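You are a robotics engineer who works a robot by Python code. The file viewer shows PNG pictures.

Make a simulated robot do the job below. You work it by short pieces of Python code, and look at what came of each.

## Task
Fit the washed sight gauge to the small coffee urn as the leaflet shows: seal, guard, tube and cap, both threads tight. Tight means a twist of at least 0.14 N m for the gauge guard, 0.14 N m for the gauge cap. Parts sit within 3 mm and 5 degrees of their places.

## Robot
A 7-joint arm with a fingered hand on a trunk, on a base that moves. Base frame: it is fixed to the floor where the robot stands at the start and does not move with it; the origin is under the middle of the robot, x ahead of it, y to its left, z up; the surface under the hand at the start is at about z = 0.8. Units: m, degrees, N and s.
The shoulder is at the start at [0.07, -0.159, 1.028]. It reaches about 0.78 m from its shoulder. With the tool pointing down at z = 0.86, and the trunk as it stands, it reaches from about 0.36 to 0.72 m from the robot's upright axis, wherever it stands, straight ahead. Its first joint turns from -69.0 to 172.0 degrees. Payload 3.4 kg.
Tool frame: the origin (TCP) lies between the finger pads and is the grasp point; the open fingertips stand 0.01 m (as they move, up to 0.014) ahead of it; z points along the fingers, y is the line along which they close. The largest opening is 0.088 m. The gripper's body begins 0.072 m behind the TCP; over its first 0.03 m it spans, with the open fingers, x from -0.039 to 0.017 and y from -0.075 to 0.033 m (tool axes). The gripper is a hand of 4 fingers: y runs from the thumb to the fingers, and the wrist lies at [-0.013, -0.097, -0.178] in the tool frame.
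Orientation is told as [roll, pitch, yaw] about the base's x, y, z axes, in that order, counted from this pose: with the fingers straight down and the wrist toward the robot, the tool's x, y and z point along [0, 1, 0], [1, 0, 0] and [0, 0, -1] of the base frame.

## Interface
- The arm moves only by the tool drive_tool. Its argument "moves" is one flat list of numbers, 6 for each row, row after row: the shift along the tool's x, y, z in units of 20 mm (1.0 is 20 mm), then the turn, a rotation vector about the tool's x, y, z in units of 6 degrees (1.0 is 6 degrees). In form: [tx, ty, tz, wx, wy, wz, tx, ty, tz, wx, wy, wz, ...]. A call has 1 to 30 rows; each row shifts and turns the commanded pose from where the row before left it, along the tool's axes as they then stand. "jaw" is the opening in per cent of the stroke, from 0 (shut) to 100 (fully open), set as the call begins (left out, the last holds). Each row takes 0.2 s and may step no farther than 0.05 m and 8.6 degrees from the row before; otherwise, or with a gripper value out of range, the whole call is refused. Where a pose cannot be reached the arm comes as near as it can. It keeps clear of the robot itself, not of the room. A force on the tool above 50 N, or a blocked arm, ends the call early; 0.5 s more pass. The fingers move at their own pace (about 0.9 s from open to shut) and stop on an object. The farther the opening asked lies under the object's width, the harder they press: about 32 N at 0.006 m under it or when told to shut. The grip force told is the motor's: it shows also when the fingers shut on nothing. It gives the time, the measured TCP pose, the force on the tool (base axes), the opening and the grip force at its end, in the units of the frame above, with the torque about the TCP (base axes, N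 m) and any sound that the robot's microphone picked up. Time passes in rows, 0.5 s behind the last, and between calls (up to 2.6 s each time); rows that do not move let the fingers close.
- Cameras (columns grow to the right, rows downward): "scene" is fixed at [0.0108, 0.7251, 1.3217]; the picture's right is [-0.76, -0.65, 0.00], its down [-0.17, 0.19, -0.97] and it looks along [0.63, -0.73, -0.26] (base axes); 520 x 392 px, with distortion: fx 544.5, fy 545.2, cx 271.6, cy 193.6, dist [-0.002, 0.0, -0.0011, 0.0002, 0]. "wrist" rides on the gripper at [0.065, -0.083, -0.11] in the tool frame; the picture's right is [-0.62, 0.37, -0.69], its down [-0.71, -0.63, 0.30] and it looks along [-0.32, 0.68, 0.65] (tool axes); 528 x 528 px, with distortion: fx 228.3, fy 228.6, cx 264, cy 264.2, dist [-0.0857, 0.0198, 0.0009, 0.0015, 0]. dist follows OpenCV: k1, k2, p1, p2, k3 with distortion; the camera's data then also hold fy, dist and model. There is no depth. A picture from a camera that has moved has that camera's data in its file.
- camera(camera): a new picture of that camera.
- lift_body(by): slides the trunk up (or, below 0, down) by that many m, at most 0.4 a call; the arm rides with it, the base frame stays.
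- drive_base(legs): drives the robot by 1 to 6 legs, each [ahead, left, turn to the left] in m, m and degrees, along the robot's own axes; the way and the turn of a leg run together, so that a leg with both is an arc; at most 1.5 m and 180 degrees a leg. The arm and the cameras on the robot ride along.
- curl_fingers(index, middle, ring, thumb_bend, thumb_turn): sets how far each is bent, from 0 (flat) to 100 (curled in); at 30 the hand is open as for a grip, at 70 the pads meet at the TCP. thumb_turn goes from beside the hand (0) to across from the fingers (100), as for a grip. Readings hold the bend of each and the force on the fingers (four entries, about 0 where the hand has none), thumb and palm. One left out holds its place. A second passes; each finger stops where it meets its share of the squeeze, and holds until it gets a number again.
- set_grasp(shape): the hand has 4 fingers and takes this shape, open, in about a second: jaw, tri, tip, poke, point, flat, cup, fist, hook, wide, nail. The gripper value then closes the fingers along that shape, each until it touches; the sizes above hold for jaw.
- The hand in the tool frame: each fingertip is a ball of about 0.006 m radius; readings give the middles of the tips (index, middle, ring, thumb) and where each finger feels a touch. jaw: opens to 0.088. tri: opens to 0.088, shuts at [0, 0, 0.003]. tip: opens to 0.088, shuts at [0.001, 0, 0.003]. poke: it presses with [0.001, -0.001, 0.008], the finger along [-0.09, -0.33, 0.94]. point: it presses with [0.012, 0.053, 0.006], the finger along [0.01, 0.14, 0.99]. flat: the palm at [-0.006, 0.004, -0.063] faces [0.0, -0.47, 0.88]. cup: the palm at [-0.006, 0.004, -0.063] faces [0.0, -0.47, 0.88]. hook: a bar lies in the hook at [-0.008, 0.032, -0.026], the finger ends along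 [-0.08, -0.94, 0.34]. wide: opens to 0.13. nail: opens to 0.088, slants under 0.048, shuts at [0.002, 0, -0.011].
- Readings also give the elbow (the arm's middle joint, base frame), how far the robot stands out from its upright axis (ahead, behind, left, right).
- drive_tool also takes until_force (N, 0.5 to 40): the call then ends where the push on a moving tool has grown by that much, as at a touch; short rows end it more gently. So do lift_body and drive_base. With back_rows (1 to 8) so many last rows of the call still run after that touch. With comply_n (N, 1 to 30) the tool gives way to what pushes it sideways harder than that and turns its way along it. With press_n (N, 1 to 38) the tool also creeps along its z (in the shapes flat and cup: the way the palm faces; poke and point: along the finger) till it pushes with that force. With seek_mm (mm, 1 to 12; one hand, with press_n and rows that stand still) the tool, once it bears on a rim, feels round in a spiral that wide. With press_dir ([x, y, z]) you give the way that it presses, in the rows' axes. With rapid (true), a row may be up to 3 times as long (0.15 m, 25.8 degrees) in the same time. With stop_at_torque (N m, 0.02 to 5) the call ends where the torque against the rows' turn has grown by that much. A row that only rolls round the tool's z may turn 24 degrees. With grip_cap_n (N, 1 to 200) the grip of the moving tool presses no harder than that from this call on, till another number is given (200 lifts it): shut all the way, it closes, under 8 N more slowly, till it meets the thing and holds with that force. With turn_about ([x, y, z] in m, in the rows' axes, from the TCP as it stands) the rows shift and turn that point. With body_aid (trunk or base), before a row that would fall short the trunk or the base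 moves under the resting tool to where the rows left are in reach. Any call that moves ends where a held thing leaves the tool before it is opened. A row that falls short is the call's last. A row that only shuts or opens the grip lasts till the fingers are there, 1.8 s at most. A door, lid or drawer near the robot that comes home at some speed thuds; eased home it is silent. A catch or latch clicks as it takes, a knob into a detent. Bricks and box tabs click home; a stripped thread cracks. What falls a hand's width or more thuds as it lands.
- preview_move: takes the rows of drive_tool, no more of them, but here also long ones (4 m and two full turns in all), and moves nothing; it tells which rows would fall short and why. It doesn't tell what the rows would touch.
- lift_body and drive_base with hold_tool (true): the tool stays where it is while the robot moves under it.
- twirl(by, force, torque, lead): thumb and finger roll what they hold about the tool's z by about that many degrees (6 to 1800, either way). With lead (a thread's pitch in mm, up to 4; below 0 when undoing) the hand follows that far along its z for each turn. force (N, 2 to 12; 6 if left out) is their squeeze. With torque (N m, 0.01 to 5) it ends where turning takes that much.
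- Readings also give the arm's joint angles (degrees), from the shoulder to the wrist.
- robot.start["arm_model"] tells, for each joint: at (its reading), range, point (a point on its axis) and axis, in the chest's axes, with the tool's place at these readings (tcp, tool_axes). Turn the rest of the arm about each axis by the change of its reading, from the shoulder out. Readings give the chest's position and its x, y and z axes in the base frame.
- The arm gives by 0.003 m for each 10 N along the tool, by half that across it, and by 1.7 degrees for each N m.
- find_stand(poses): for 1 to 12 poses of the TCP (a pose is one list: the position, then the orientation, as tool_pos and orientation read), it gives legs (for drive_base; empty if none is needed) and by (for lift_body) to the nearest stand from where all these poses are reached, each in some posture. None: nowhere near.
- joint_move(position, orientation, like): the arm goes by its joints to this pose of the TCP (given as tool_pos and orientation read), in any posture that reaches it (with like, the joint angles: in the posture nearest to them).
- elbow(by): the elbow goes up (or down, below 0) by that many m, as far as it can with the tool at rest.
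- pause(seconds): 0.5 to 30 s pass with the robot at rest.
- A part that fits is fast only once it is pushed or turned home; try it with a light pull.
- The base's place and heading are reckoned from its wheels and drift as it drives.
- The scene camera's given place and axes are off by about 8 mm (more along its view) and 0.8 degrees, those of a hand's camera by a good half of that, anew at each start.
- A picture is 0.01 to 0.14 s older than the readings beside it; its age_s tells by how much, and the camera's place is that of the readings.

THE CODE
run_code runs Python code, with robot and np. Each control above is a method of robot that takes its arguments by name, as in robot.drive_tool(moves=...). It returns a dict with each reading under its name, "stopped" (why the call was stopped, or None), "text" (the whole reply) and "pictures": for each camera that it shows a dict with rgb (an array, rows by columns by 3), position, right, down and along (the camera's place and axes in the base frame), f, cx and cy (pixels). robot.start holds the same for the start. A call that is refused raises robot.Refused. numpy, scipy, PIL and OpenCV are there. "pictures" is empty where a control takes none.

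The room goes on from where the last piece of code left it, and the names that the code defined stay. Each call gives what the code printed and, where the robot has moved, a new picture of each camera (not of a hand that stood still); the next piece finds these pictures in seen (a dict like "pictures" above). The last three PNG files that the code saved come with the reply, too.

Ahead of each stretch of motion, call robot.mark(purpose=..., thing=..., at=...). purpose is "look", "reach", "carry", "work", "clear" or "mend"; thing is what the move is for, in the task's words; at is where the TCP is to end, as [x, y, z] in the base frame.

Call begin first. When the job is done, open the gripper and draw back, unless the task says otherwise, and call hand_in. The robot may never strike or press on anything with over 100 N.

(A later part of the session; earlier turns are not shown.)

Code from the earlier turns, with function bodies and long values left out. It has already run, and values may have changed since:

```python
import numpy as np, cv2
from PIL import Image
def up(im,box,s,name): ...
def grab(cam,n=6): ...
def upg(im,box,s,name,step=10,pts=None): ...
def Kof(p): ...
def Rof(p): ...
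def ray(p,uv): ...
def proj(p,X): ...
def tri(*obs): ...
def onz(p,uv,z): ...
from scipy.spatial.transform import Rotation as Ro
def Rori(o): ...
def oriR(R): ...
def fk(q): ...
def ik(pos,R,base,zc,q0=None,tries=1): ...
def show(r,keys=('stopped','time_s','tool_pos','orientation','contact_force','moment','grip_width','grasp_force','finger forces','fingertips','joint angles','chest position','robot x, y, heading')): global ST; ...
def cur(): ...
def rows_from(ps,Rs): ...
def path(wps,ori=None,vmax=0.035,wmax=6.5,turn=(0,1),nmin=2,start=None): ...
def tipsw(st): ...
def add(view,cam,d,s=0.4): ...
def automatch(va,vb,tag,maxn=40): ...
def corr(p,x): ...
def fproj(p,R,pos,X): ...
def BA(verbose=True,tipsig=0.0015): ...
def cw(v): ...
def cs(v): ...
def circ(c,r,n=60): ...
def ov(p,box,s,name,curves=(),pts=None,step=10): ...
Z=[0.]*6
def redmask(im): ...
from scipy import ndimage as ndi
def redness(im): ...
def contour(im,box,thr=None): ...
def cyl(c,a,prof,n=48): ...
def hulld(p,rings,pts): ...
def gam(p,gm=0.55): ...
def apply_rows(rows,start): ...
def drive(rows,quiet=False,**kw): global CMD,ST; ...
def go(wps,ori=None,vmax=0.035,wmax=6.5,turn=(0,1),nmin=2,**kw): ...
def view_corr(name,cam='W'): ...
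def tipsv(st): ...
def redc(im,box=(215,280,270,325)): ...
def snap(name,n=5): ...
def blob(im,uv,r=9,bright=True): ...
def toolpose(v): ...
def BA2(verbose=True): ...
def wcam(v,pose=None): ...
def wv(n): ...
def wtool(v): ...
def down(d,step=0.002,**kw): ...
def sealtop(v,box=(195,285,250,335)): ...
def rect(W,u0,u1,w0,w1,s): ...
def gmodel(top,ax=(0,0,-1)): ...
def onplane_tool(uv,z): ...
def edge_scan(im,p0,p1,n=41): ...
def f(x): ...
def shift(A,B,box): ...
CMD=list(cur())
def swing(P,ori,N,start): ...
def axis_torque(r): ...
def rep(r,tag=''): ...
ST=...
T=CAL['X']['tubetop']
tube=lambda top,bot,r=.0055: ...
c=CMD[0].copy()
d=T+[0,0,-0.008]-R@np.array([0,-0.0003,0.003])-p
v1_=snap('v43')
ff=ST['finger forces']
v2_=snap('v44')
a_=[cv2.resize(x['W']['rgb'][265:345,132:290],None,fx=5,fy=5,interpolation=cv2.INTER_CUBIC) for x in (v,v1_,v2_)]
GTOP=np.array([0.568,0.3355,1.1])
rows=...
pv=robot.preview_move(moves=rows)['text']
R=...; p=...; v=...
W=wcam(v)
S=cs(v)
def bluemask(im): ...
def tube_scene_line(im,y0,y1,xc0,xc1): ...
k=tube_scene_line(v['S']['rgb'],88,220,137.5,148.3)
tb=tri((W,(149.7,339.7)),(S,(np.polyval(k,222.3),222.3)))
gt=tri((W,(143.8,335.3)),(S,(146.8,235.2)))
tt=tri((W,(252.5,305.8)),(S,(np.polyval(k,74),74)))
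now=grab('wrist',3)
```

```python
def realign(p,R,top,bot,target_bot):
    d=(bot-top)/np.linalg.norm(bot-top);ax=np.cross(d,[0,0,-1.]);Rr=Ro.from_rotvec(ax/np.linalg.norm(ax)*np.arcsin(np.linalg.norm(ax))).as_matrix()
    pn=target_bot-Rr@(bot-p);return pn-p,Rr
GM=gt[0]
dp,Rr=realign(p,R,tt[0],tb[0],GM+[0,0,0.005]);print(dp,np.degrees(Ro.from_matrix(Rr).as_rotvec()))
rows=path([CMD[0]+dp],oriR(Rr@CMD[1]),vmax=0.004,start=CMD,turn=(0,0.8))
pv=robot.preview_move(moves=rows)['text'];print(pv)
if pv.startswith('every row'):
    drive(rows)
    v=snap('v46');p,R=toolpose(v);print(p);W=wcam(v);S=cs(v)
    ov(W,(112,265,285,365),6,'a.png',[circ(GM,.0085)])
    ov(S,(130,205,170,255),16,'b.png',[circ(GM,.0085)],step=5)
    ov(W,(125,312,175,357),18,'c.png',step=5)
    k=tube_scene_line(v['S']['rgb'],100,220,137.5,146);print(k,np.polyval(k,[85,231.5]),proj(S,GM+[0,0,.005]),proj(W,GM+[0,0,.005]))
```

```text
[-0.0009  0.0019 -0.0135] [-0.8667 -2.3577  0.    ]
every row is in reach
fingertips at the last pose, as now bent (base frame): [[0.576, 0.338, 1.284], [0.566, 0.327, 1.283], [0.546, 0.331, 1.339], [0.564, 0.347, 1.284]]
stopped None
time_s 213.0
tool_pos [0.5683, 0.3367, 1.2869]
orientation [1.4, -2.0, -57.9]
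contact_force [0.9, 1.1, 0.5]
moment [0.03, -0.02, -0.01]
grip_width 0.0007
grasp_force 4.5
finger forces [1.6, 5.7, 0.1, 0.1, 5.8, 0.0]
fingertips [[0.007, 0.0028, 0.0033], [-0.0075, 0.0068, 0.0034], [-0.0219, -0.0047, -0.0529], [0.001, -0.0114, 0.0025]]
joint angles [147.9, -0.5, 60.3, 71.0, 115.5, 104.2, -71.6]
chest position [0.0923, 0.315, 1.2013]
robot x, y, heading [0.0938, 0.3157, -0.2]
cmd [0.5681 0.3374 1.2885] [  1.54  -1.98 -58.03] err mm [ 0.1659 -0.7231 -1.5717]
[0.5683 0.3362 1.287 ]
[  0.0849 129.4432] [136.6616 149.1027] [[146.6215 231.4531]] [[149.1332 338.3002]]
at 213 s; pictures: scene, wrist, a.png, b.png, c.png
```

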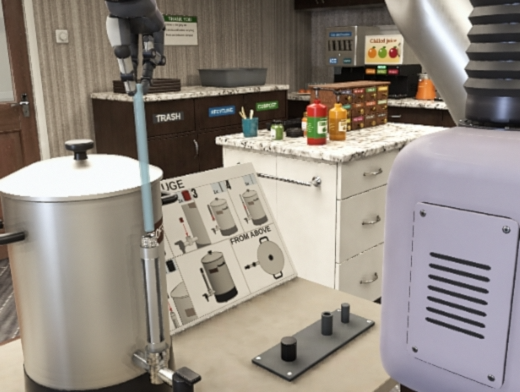

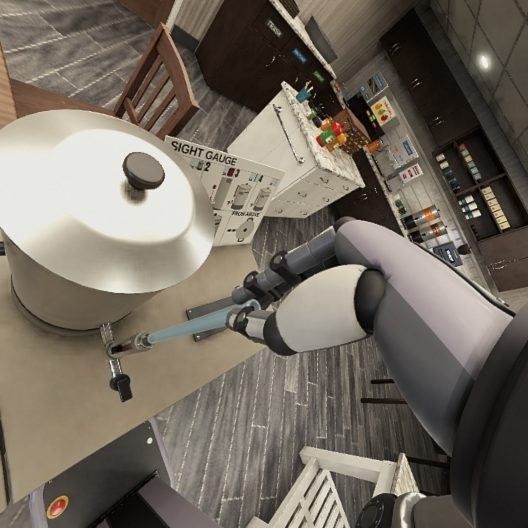

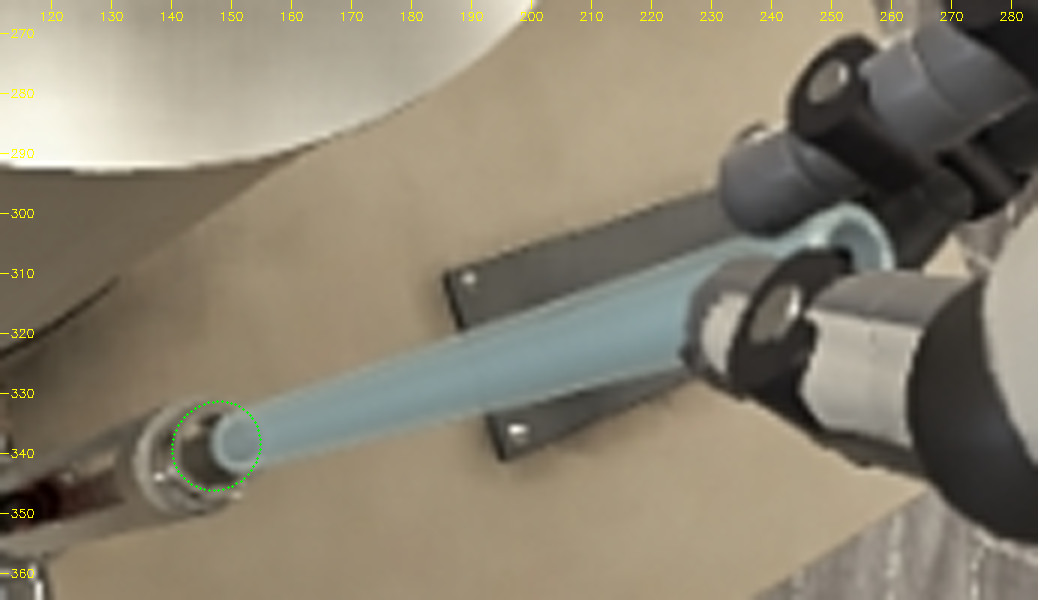

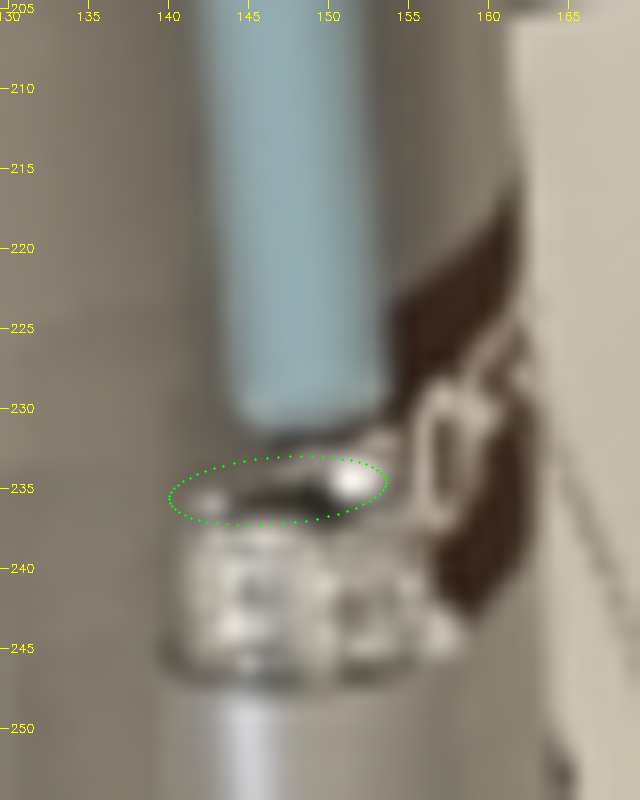

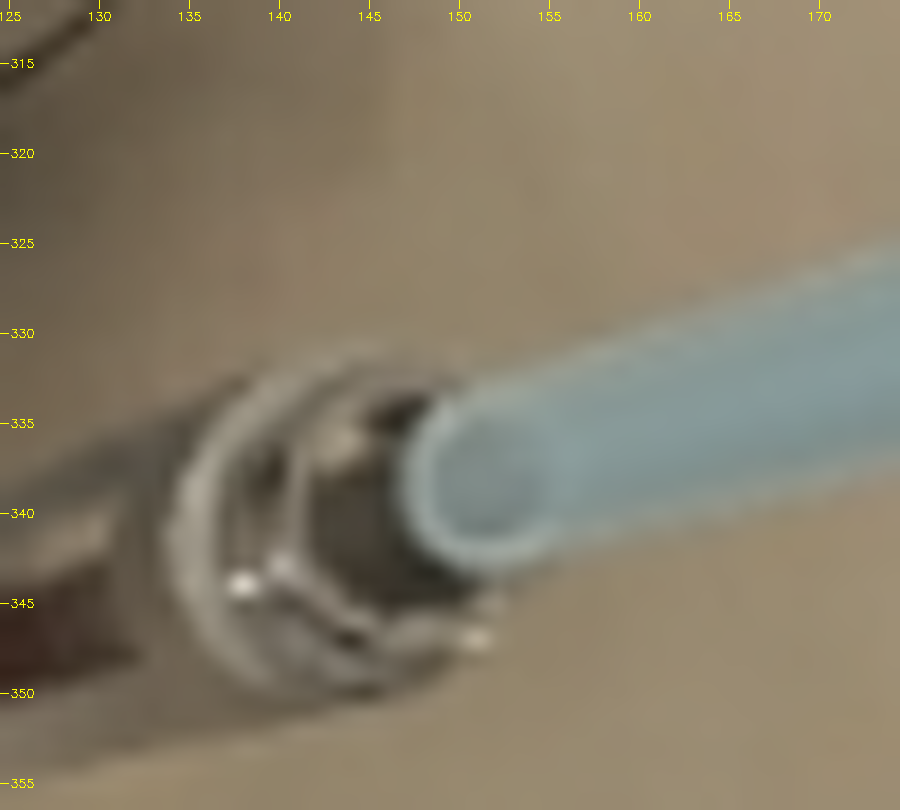

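```python
tb=tri((W,(151.7,338.0)),(S,(148.9,230.0)));gt=tri((W,(147.6,339.2)),(S,(147.1,235.2)));tt=tri((W,(252.6,306.2)),(S,(np.polyval(k,84),84)))
print(tb,gt,tt);d=gt[0]-tb[0];print(d)
c=CMD[0].copy()
go([c+[d[0],d[1],0],c+[d[0],d[1],-0.003]],None,vmax=0.002,quiet=True);rep(ST)
v=snap('v47');p,R=toolpose(v);W=wcam(v);S=cs(v)
ov(S,(130,205,170,255),16,'b.png',[circ(GM,.0085)],step=5)
ov(W,(125,312,175,357),18,'c.png',step=5)
k=tube_scene_line(v['S']['rgb'],100,220,137.5,146);print(k,np.polyval(k,[85,232.5]))
```

```text
(array([0.5671, 0.3324, 1.1063]), [0.3, 0.3]) (array([0.5675, 0.3352, 1.1001]), [0.1, 0.1]) (array([0.5665, 0.3355, 1.2897]), [0.3, 0.3])
[ 0.0004  0.0028 -0.0063]
 214.2 yaw -57.9 pos [0.5696, 0.3399, 1.2832] F [-0.2, -0.1, 1.0] Mz -0.02 ff [0.7, 4.9] 5.3 tips [[7.0, 2.8, 3.3], [-8.2, 8.6, 3.8], [0.2, -10.5, 3.2]] None
[  0.0477 131.3158] [135.3668 142.3965]
at 214 s; pictures: scene, wrist, b.png, c.png
```

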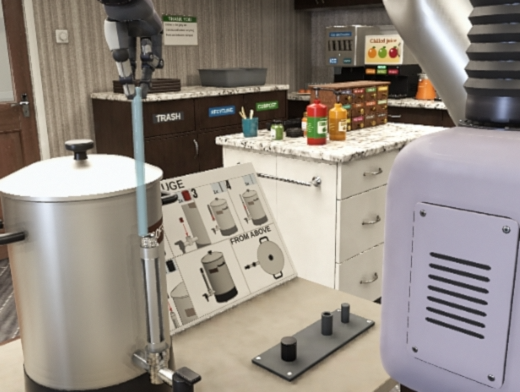

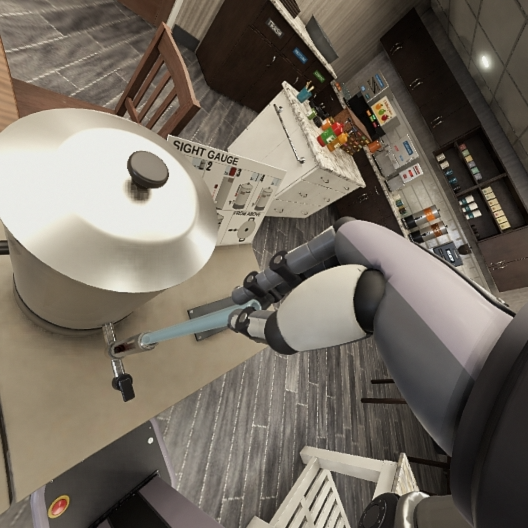

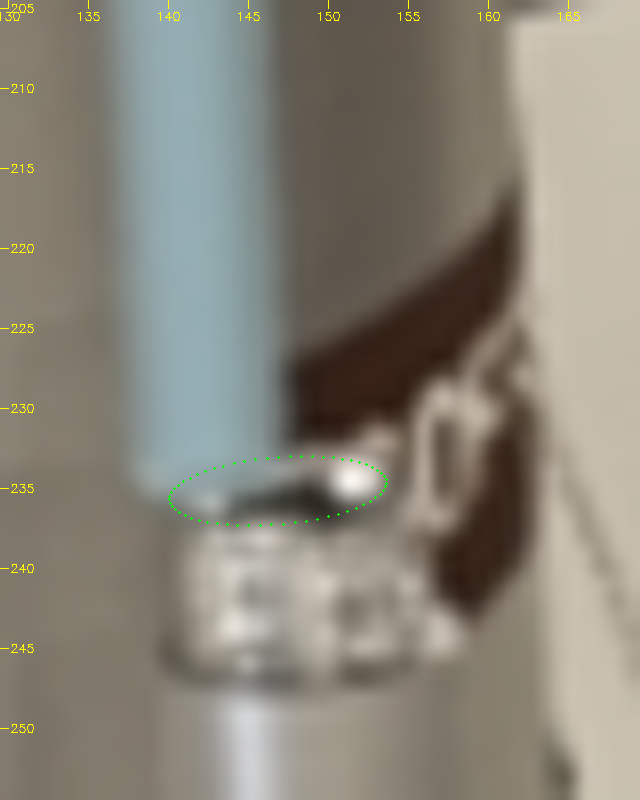

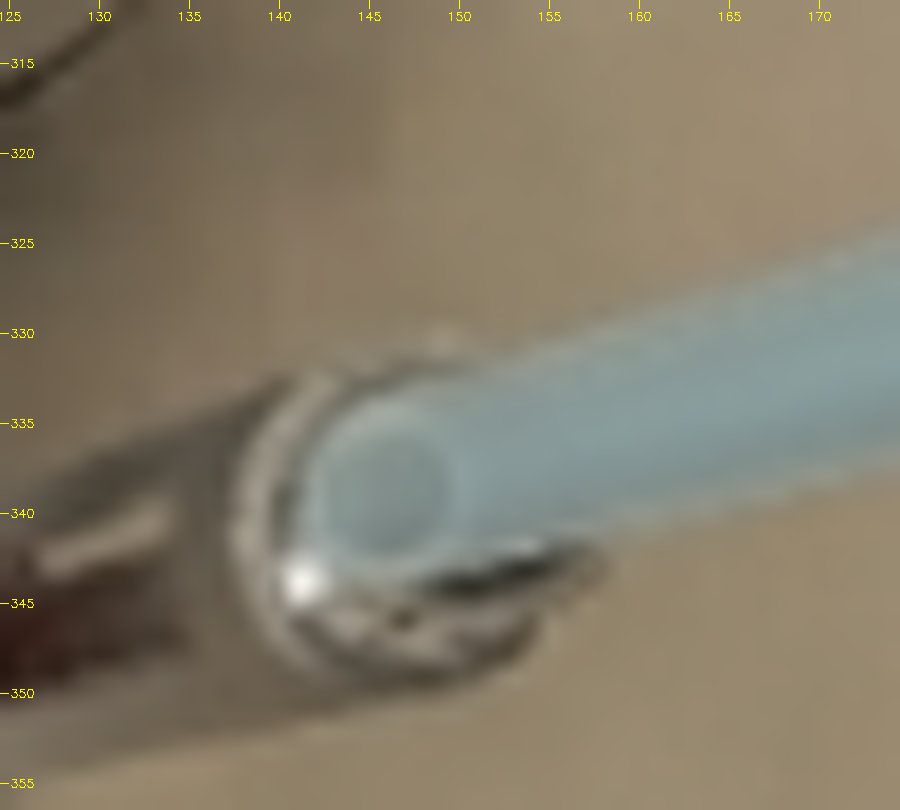

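```python
def tube_obs(n=2):
    Wp=grab('wrist',n);Sp=grab('scene',n)
    b=bluemask(Wp['rgb'])[320:355,135:165];B=cv2.resize(b.astype(np.float32),None,fx=8,fy=8,interpolation=cv2.INTER_CUBIC)>2
    lab,nn=ndi.label(B);B=lab==(np.argmax(ndi.sum(B,lab,range(1,nn+1)))+1)
    xs=np.where(B.any(0))[0];x0=xs.min();xc=x0+int(4.8*8);ys=np.where(B[:,xc])[0]
    uv=np.array([(xc+0.5)/8-0.5+135,(ys.mean()+0.5)/8-0.5+320])
    k=tube_scene_line(Sp['rgb'],110,222,138,145.5)
    return uv,k,Wp,Sp
for i in range(5):
    uv,k,Wp,Sp=tube_obs();print(uv.round(1),np.polyval(k,[88,233]).round(1))
    r=robot.pause(seconds=0.5);ST=r;rep(r,i)
uv,k,Wp,Sp=tube_obs();print(uv.round(1),np.polyval(k,[88,233]).round(1));print(r['text'])
upg(Wp['rgb'],(120,265,285,365),6,'a.png');upg(Sp['rgb'],(130,205,170,255),16,'b.png',5)
```

```text
[146.7 338.7] [135.5 142.5]
0 214.7 yaw -57.9 pos [0.5694, 0.3402, 1.2829] F [0.1, 0.8, -0.2] Mz -0.01 ff [0.7, 5.0] 5.3 tips [[7.0, 2.8, 3.3], [-8.2, 8.6, 3.8], [0.2, -10.5, 3.2]] None
[146.4 338.7] [135.4 142.1]
1 215.2 yaw -57.9 pos [0.5694, 0.3402, 1.283] F [-0.6, 0.0, -0.2] Mz -0.01 ff [1.0, 5.4] 5.8 tips [[7.0, 2.8, 3.3], [-8.1, 6.8, 3.3], [0.2, -10.5, 3.2]] None
[148.4 340.1] [135.3 142.9]
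2 215.7 yaw -57.9 pos [0.5694, 0.3402, 1.2831] F [1.1, -0.9, 0.8] Mz 0.02 ff [1.0, 5.2] 5.7 tips [[7.0, 2.8, 3.3], [-8.1, 6.8, 3.3], [0.2, -10.5, 3.2]] None
[148.6 341.2] [135.1 144.4]
3 216.2 yaw -57.9 pos [0.5694, 0.3402, 1.2831] F [1.3, 0.5, -0.3] Mz -0.04 ff [0.9, 5.4] 5.7 tips [[7.0, 2.8, 3.3], [-8.1, 6.8, 3.3], [0.2, -10.5, 3.2]] None
[148.6 341.2] [135.1 144.3]
4 216.8 yaw -57.9 pos [0.5694, 0.3402, 1.283] F [-0.4, 0.2, 0.0] Mz -0.01 ff [1.1, 5.4] 5.8 tips [[7.0, 2.8, 3.3], [-8.1, 6.8, 3.3], [0.2, -10.5, 3.2]] None
[148.6 341.2] [135.1 144.3]
time_s: 216.8
tool_pos: [0.5694, 0.3402, 1.283]
orientation: [1.4, -2.0, -57.9]
contact_force: [-0.4, 0.2, 0.0]
mean force: [-0.3, 0.05, -0.25]
moment: [0.01, -0.03, -0.01]
grip_width: 0.0013
grasp_force: 3.9
shape: tri
bend: [70.0, 68.0, 100.0, 67.0, 100.0]
finger forces: [1.1, 5.4, 0.1, 0.0, 5.8, 0.1]
fingertips: [[0.007, 0.0028, 0.0033], [-0.0081, 0.0068, 0.0033], [-0.0219, -0.0047, -0.0529], [0.0002, -0.0105, 0.0032]]
touch: [[0.0035, 0.0016, 0.0027], [-0.0069, 0.0041, 0.0041], -, [-0.0013, -0.0057, 0.0033]]
joint angles: [147.5, -1.0, 60.3, 70.9, 115.6, 104.0, -71.1]
elbow: [0.3234, 0.1869, 1.4291]
trunk travel left (down, up): [-0.824, 0.016]
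robot x, y, heading: [0.0938, 0.3157, -0.2]
stands out: [0.508, 0.236, 0.254, 0.254]
chest position: [0.0923, 0.315, 1.2013]
chest axes: [[1.0, -0.0037, -0.0005], [0.0037, 1.0, 0.0004], [0.0005, -0.0004, 1.0]]
at 217 s; pictures: scene, wrist, a.png, b.png
```

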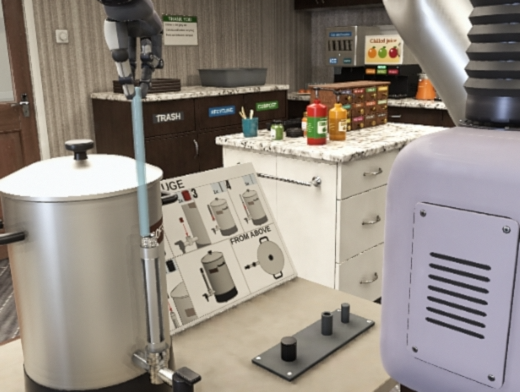

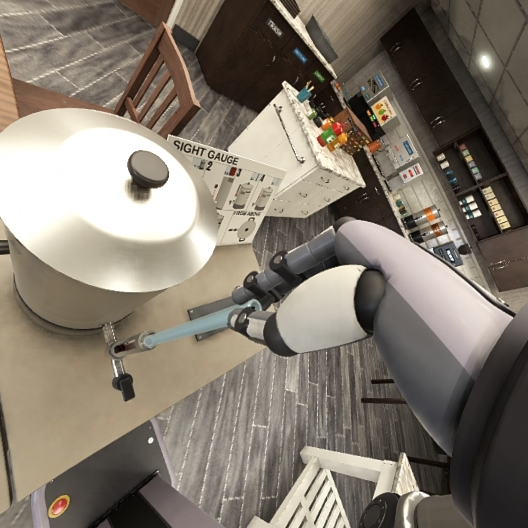

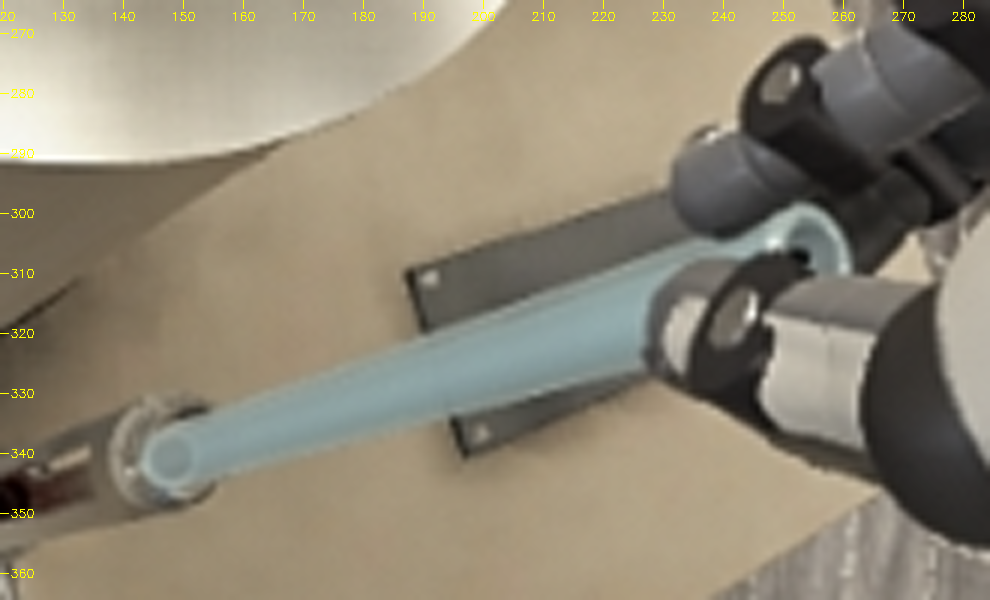

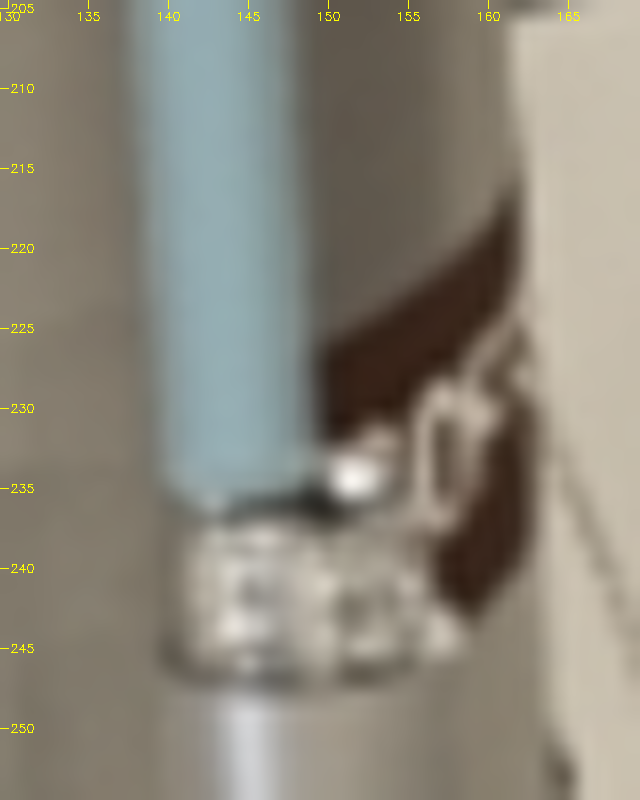

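```python
def foot_offset(mouth_uv=None):
    v=snap('tmp',2);W=wcam(v);S=cs(v);uv,k,_,_=tube_obs()
    return v,W,S,uv,k
v,W,S,uv,k=foot_offset()
mouth=tri((W,(151.2,338.6)),(S,(147.1,235.2)))[0]
foot=tri((W,uv),(S,(np.polyval(k,233.8),233.8)));print(mouth,foot)
d=mouth-foot[0];print(d)
go([CMD[0]+[d[0],d[1],0]],None,vmax=0.003,quiet=True);rep(ST)
v,W,S,uv,k=foot_offset();print(uv,np.polyval(k,[88,233.8]))
ov(S,(130,205,170,255),16,'b.png',step=5)
ov(W,(125,312,175,357),18,'c.png',step=5)
```

```text
[0.5676 0.3354 1.1   ] (array([0.566 , 0.3403, 1.1036]), [0.2, 0.2])
[ 0.0015 -0.005  -0.0035]
 217.5 yaw -57.8 pos [0.5698, 0.334, 1.2854] F [-0.2, -0.3, -0.1] Mz 0.05 ff [1.0, 5.4] 5.8 tips [[7.0, 2.8, 3.3], [-8.1, 6.8, 3.3], [0.2, -10.5, 3.2]] None
[148.4375 341.    ] [137.9167 147.0455]
at 217 s; pictures: scene, wrist, b.png, c.png
```

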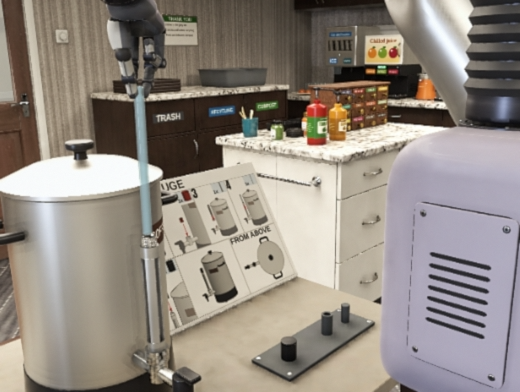

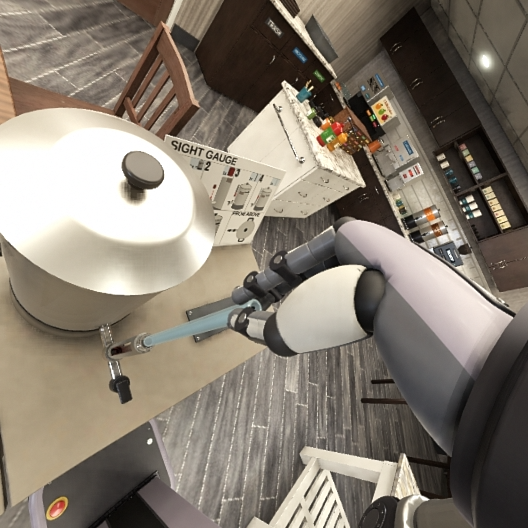

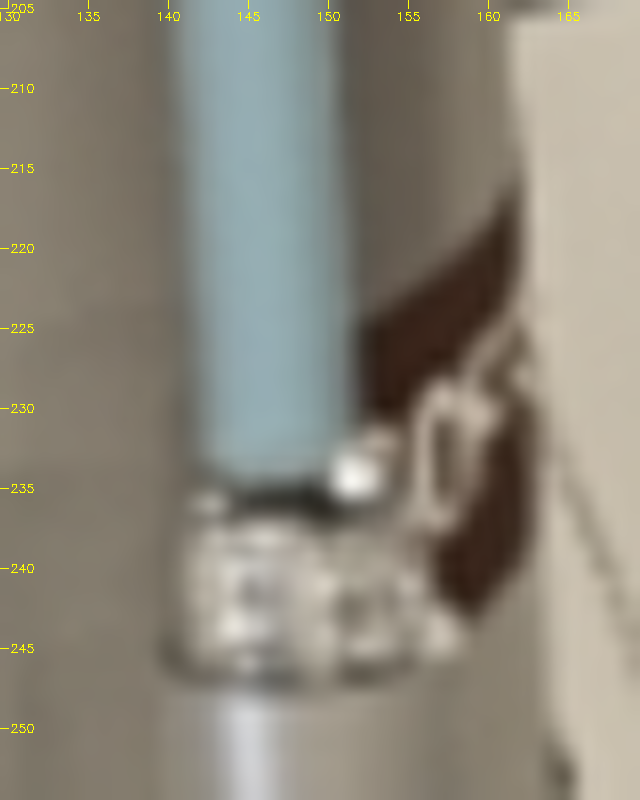

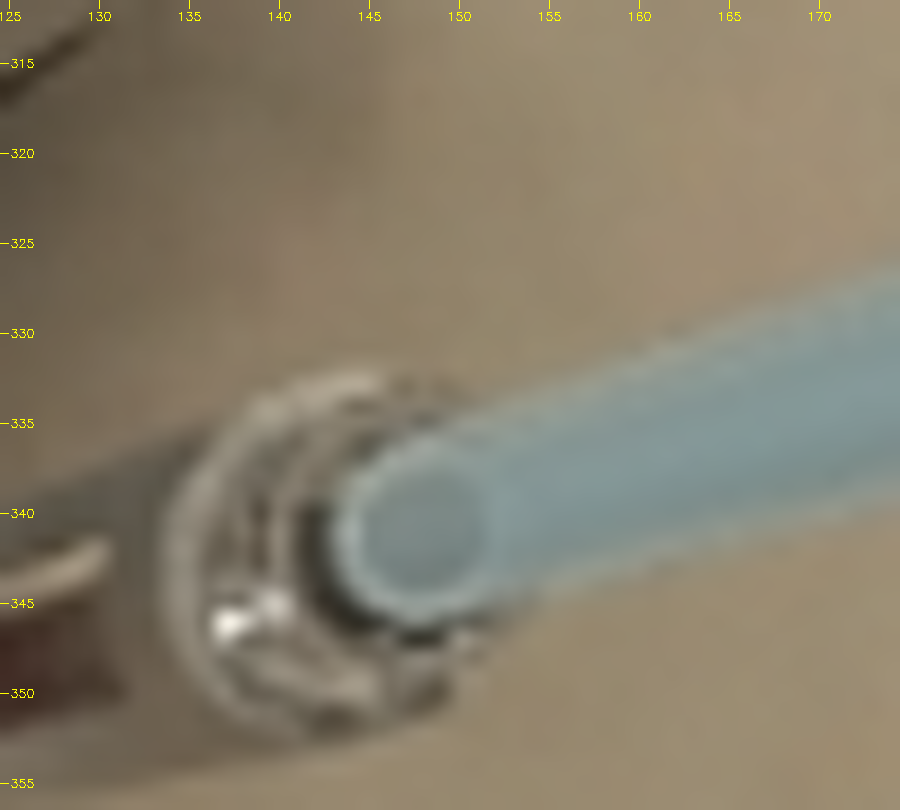

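```python
down(0.03,0.003,until_force=2.5)
v=snap('v48');p,R=toolpose(v);W=wcam(v);S=cs(v);print(p)
ov(W,(112,265,285,365),6,'a.png',[circ(GM,.0085)])
ov(S,(115,80,185,290),5,'b.png')
k=tube_scene_line(v['S']['rgb'],115,222,138,145.5);print(np.polyval(k,[105,234]),proj(S,[GM+[0,0,.157],GM]))
```

```text
stopped None
time_s 220.0
tool_pos [0.5693, 0.3336, 1.2555]
orientation [1.4, -2.0, -57.7]
contact_force [-0.1, -0.6, -0.3]
moment [-0.02, -0.01, 0.01]
grip_width 0.0
grasp_force 4.0
finger forces [0.9, 5.3, 0.1, 0.0, 5.6, 0.1]
fingertips [[0.007, 0.0028, 0.0033], [-0.0084, 0.0082, 0.0037], [-0.0219, -0.0047, -0.0529], [0.0002, -0.0105, 0.0032]]
joint angles [146.4, 1.1, 59.5, 77.3, 114.8, 100.6, -67.0]
chest position [0.0923, 0.315, 1.2013]
robot x, y, heading [0.0938, 0.3157, -0.2]
cmd [0.57   0.3353 1.2555] [  1.54  -1.98 -58.03] err mm [-0.7186 -1.7133  0.0283]
[0.5699 0.3333 1.2547]
[140.2898 147.7523] [[137.9443 111.7646]
 [146.8912 235.1644]]
at 220 s; pictures: scene, wrist, a.png, b.png
```

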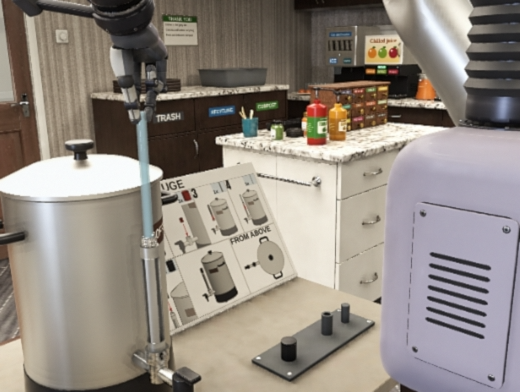

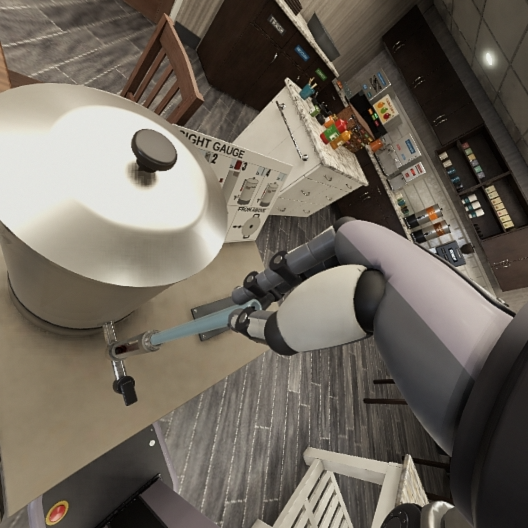

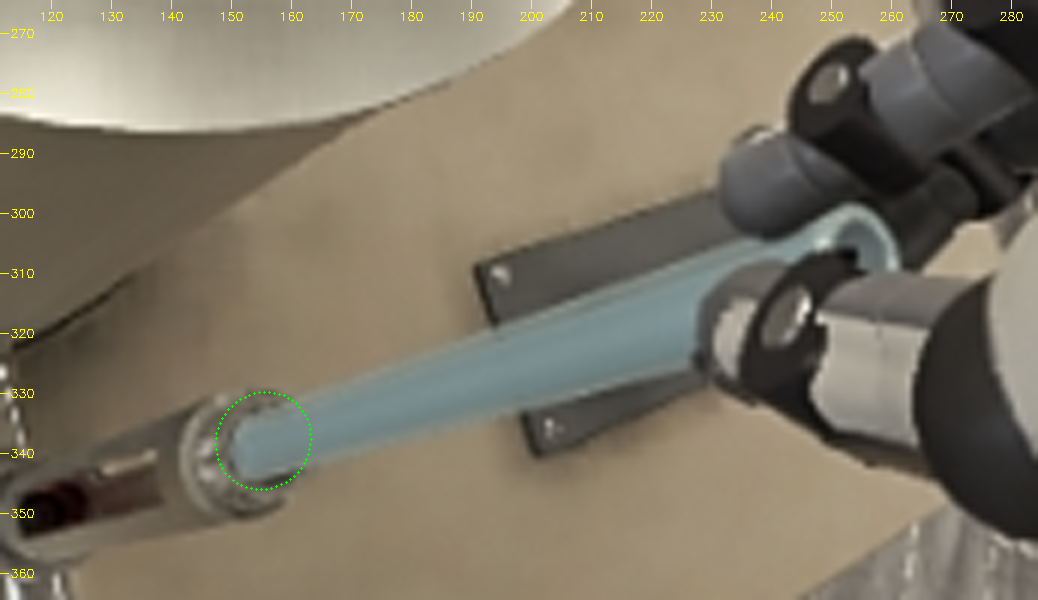

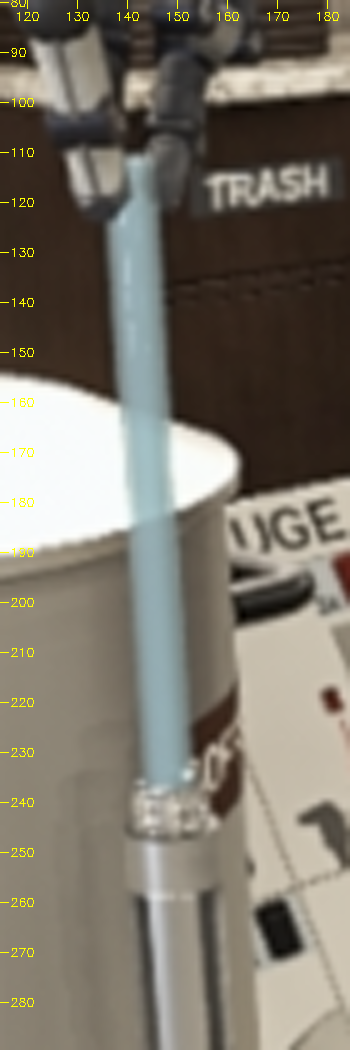

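```python
c=CMD[0].copy()
go([c+[-0.0003,0.0026,-0.02],c+[-0.0003,0.0026,-0.04],c+[-0.0003,0.0026,-0.120]],None,vmax=0.005,until_force=3)
v=snap('v49');p,R=toolpose(v);W=wcam(v);S=cs(v);print(p)
SK2=np.array([GM[0],GM[1],0.94])
ov(W,(122,265,295,365),6,'a.png',[circ(GM,.0085)])
ov(gam(S),(120,190,185,385),6,'b.png')
ov(gam(W),(125,310,185,355),16,'c.png',[circ(SK2,.006)],step=5)
```

```text
stopped None
time_s 225.8
tool_pos [0.5698, 0.3364, 1.1342]
orientation [1.4, -2.0, -57.7]
contact_force [-0.3, -0.5, 0.1]
moment [-0.02, -0.02, 0.0]
grip_width 0.0024
grasp_force 4.4
finger forces [1.0, 5.1, 0.1, 0.0, 5.3, 0.1]
fingertips [[0.0072, 0.0023, 0.0027], [-0.0075, 0.007, 0.0036], [-0.0219, -0.0047, -0.0529], [0.0007, -0.0102, 0.0036]]
joint angles [139.5, 0.0, 54.3, 91.4, 111.1, 87.9, -52.0]
chest position [0.093, 0.3154, 1.2024]
robot x, y, heading [0.0938, 0.3157, -0.2]
cmd [0.5697 0.3379 1.1355] [  1.54  -1.98 -58.03] err mm [ 0.0814 -1.5133 -1.2717]
[0.5705 0.3367 1.1345]
at 226 s; pictures: scene, wrist, a.png, b.png, c.png
```

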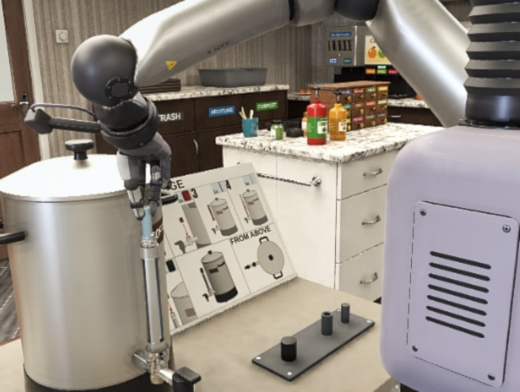

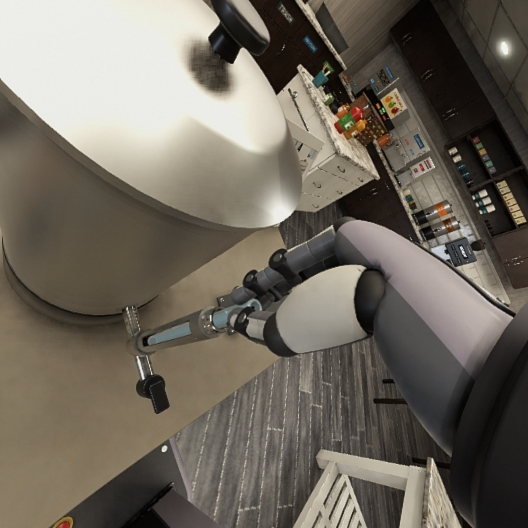

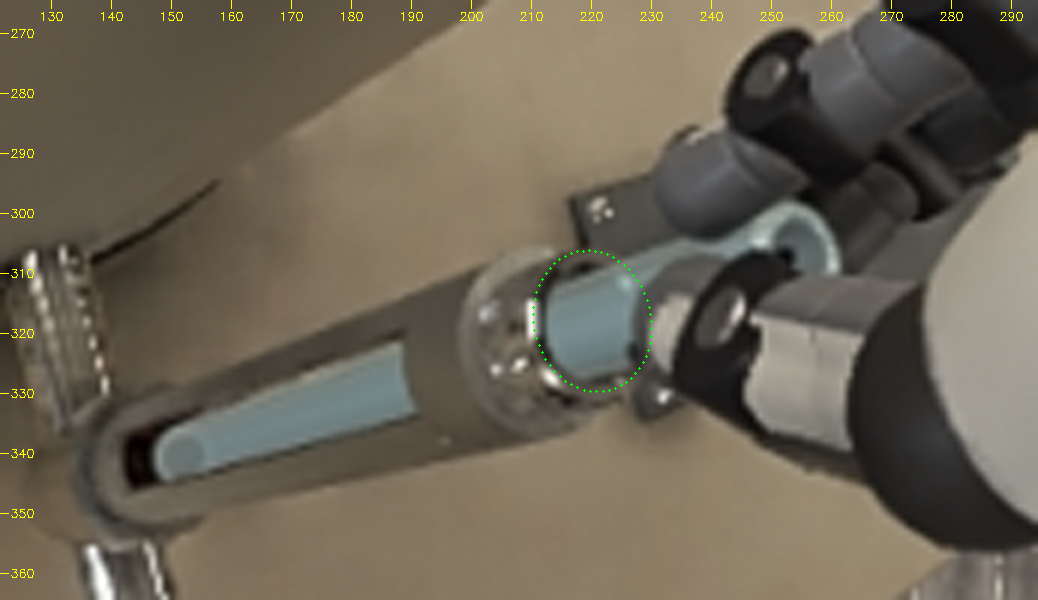

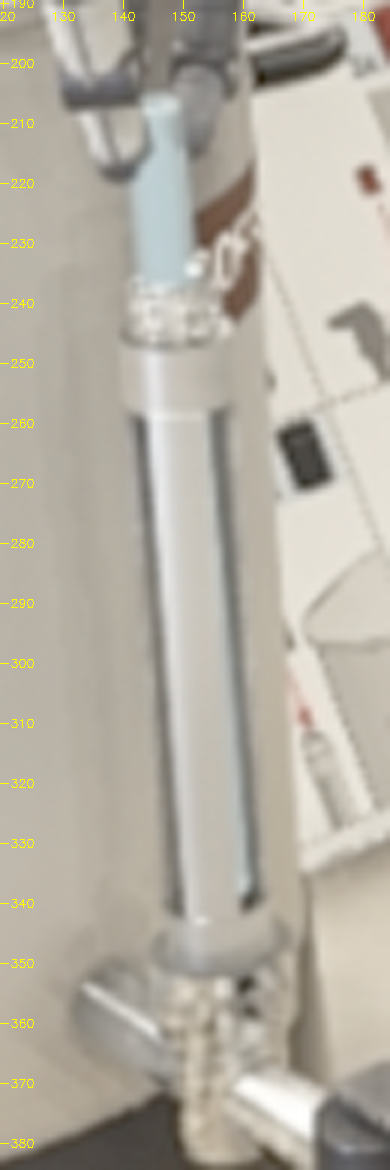

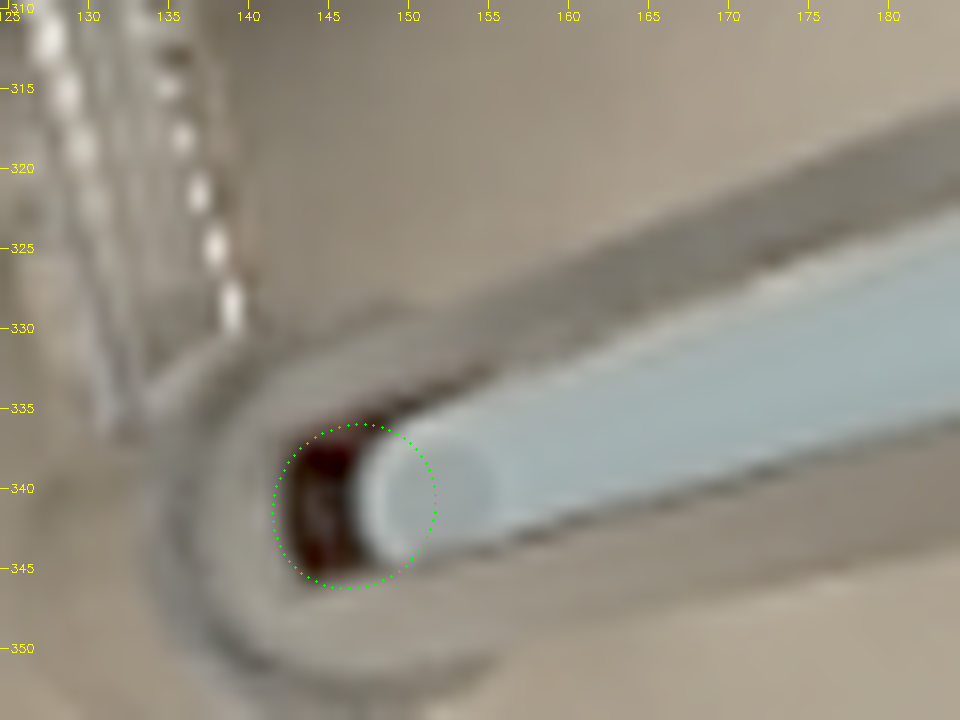

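```python
foot=onz(W,(152,340.3),p[2]-0.1803);top=onz(W,(253,306),p[2]+0.0025);print(foot,top,proj(W,[GM[0],GM[1],foot[2]]))
dp,Rr=realign(p,R,top,foot,np.array([GM[0],GM[1],foot[2]-0.006]));print(dp,np.degrees(Ro.from_matrix(Rr).as_rotvec()))
rows=path([CMD[0]+dp],oriR(Rr@CMD[1]),vmax=0.003,start=CMD)
R1=(Rr@CMD[1]);rows+=list(np.r_[R1.T@np.array([0,0,-0.0015])/0.02,0,0,0])*14
robot.mark(purpose='work',thing='gauge tube',at=[0.569,0.336,1.11])
drive(rows,until_force=3.5)
v=snap('v50');p,R=toolpose(v);W=wcam(v);S=cs(v);print(p);print(ST['text'])
ov(W,(122,265,295,365),6,'a.png',[circ(GM,.0085)])
ov(S,(125,195,175,265),12,'b.png')
ov(gam(W),(130,310,190,355),16,'c.png',[circ(SK2,.006)],step=5)
```

```text
[0.567  0.3338 0.9542] [0.5689 0.3357 1.137 ] [[150.7283 339.8894]]
[-0.0009 -0.0006 -0.006 ] [ 0.5867 -0.5906  0.    ]
stopped stopped in row 13: the force on the tool changed by as much as was asked; the commanded pose now lies on the row's line, as far along as the tool got
time_s 228.9
tool_pos [0.5684, 0.3356, 1.1201]
orientation [2.2, -1.8, -57.8]
contact_force [0.3, -0.2, 1.0]
moment [-0.01, -0.03, -0.01]
grip_width 0.0024
grasp_force 4.4
finger forces [1.2, 5.5, 0.0, 0.0, 5.3, 0.0]
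fingertips [[0.0072, 0.0023, 0.0027], [-0.0075, 0.007, 0.0036], [-0.0219, -0.0047, -0.0529], [0.0017, -0.0101, 0.0015]]
joint angles [138.8, 0.3, 53.8, 93.6, 110.0, 86.0, -49.4]
chest position [0.0929, 0.3153, 1.2023]
robot x, y, heading [0.0938, 0.3157, -0.2]
cmd [0.5684 0.3356 1.1201] [  2.2  -1.8 -57.8] err mm [0. 0. 0.]
[0.5691 0.3353 1.1206]
time_s: 228.9
tool_pos: [0.5684, 0.3356, 1.1201]
orientation: [2.2, -1.8, -57.8]
contact_force: [0.3, -0.2, 1.0]
moment: [-0.01, -0.03, -0.01]
grip_width: 0.0024
grasp_force: 4.4
shape: tri
bend: [71.0, 69.0, 100.0, 67.0, 100.0]
finger forces: [1.2, 5.5, 0.0, 0.0, 5.3, 0.0]
fingertips: [[0.0072, 0.0023, 0.0027], [-0.0075, 0.007, 0.0036], [-0.0219, -0.0047, -0.0529], [0.0017, -0.0101, 0.0015]]
touch: [[0.0033, 0.0003, 0.003], [-0.0054, 0.0031, 0.0028], -, [-0.0007, -0.0055, 0.0029]]
joint angles: [138.8, 0.3, 53.8, 93.6, 110.0, 86.0, -49.4]
elbow: [0.3574, 0.1775, 1.4018]
joints allow a turn about the tool's z of: [260.0, -110.0]
trunk travel left (down, up): [-0.825, 0.015]
robot x, y, heading: [0.0938, 0.3157, -0.2]
stands out: [0.507, 0.236, 0.254, 0.254]
chest position: [0.0929, 0.3153, 1.2023]
chest axes: [[1.0, -0.0037, -0.0005], [0.0037, 1.0, 0.0005], [0.0005, -0.0005, 1.0]]
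stopped in row 13: the force on the tool changed by as much as was asked; the commanded pose now lies on the row's line, as far along as the tool got
at 229 s; pictures: scene, wrist, a.png, b.png, c.png
```

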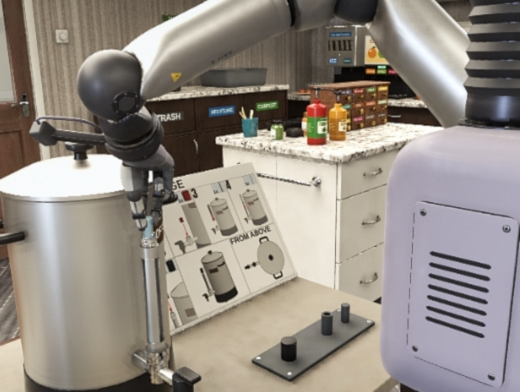

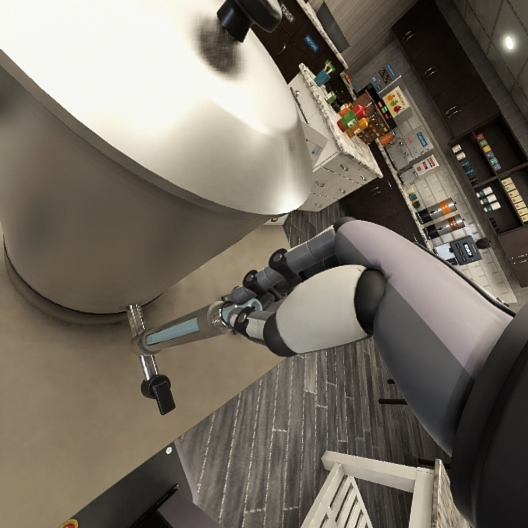

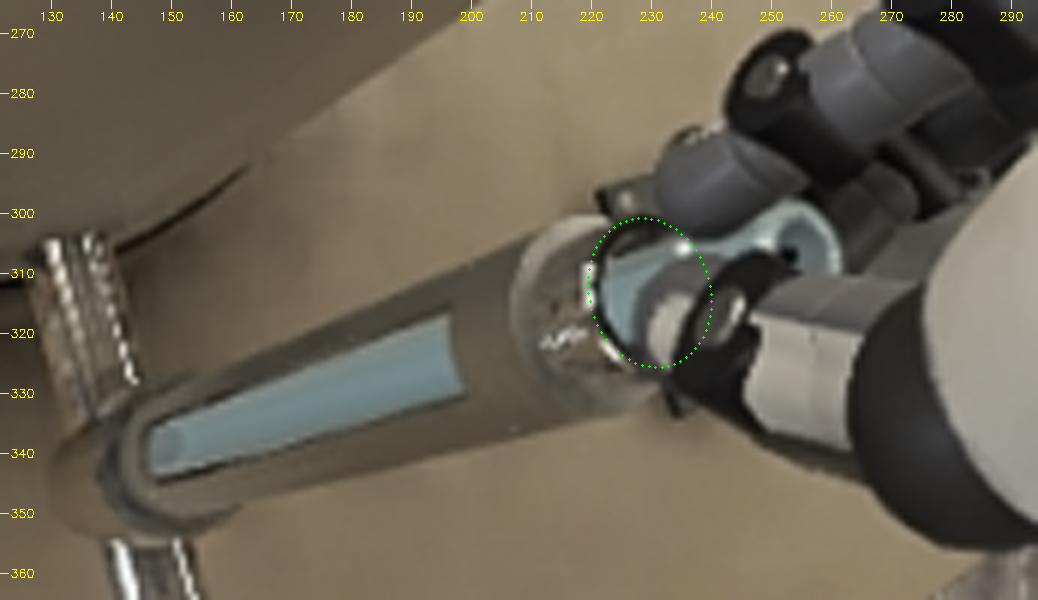

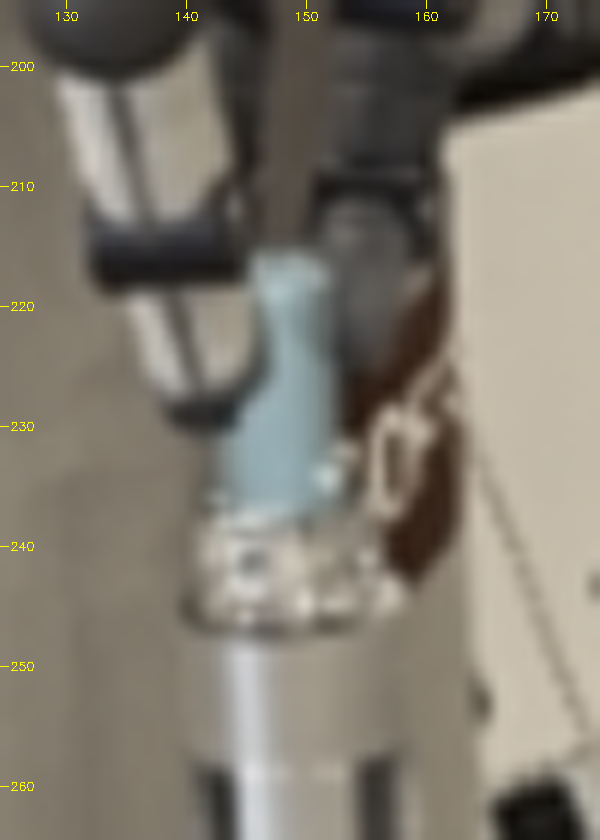

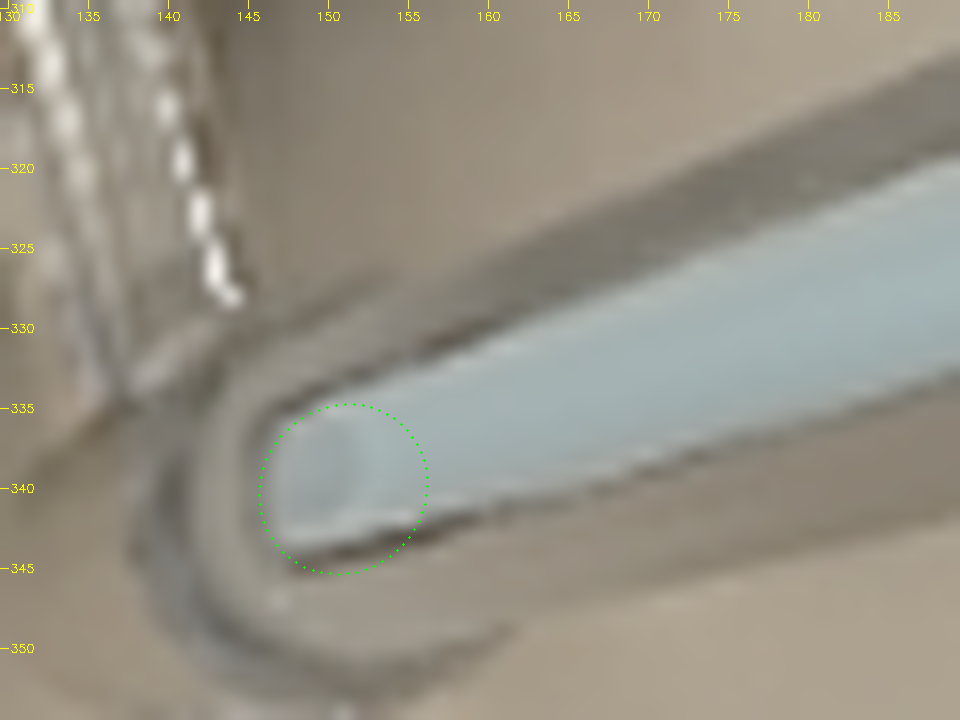

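```python
foot=onz(W,(148.9,338.7),0.9405);seal_c=onz(W,(151,340.2),0.9405);top=onz(W,(253.2,306),p[2]+0.0028);mouth=onz(W,(230.2,313),1.1)
print(foot,seal_c,top,mouth)
# want: top over the mouth's centre, foot over the seal's centre, 2.5 mm higher
dt=np.r_[(mouth-top)[:2],0.0025];df=np.r_[(seal_c-foot)[:2],0.0025];print(dt,df)
rv=np.cross([0,0,-1.],(df-dt)/0.183);Rr=Ro.from_rotvec(rv).as_matrix();print(np.degrees(rv))
rows=path([CMD[0]+dt],oriR(Rr@CMD[1]),vmax=0.003,start=CMD)
drive(rows,quiet=True);rep(ST)
v=snap('v51');p,R=toolpose(v);W=wcam(v);S=cs(v)
ov(W,(200,285,270,340),14,'a.png',step=5)
ov(gam(W),(130,310,190,360),16,'c.png',step=5)
```

```text
[0.5704 0.337  0.9405] [0.5679 0.3353 0.9405] [0.5675 0.3345 1.1234] [0.5681 0.335  1.1   ]
[0.0006 0.0005 0.0025] [-0.0025 -0.0017  0.0025]
[-0.688   0.9618  0.    ]
 229.6 yaw -57.7 pos [0.57, 0.3371, 1.1221] F [0.1, -0.6, -0.4] Mz -0.02 ff [1.4, 5.3] 4.9 tips [[7.2, 2.3, 2.7], [-7.5, 7.6, 4.0], [-0.4, -10.9, 4.3]] None
at 230 s; pictures: scene, wrist, a.png, c.png
```

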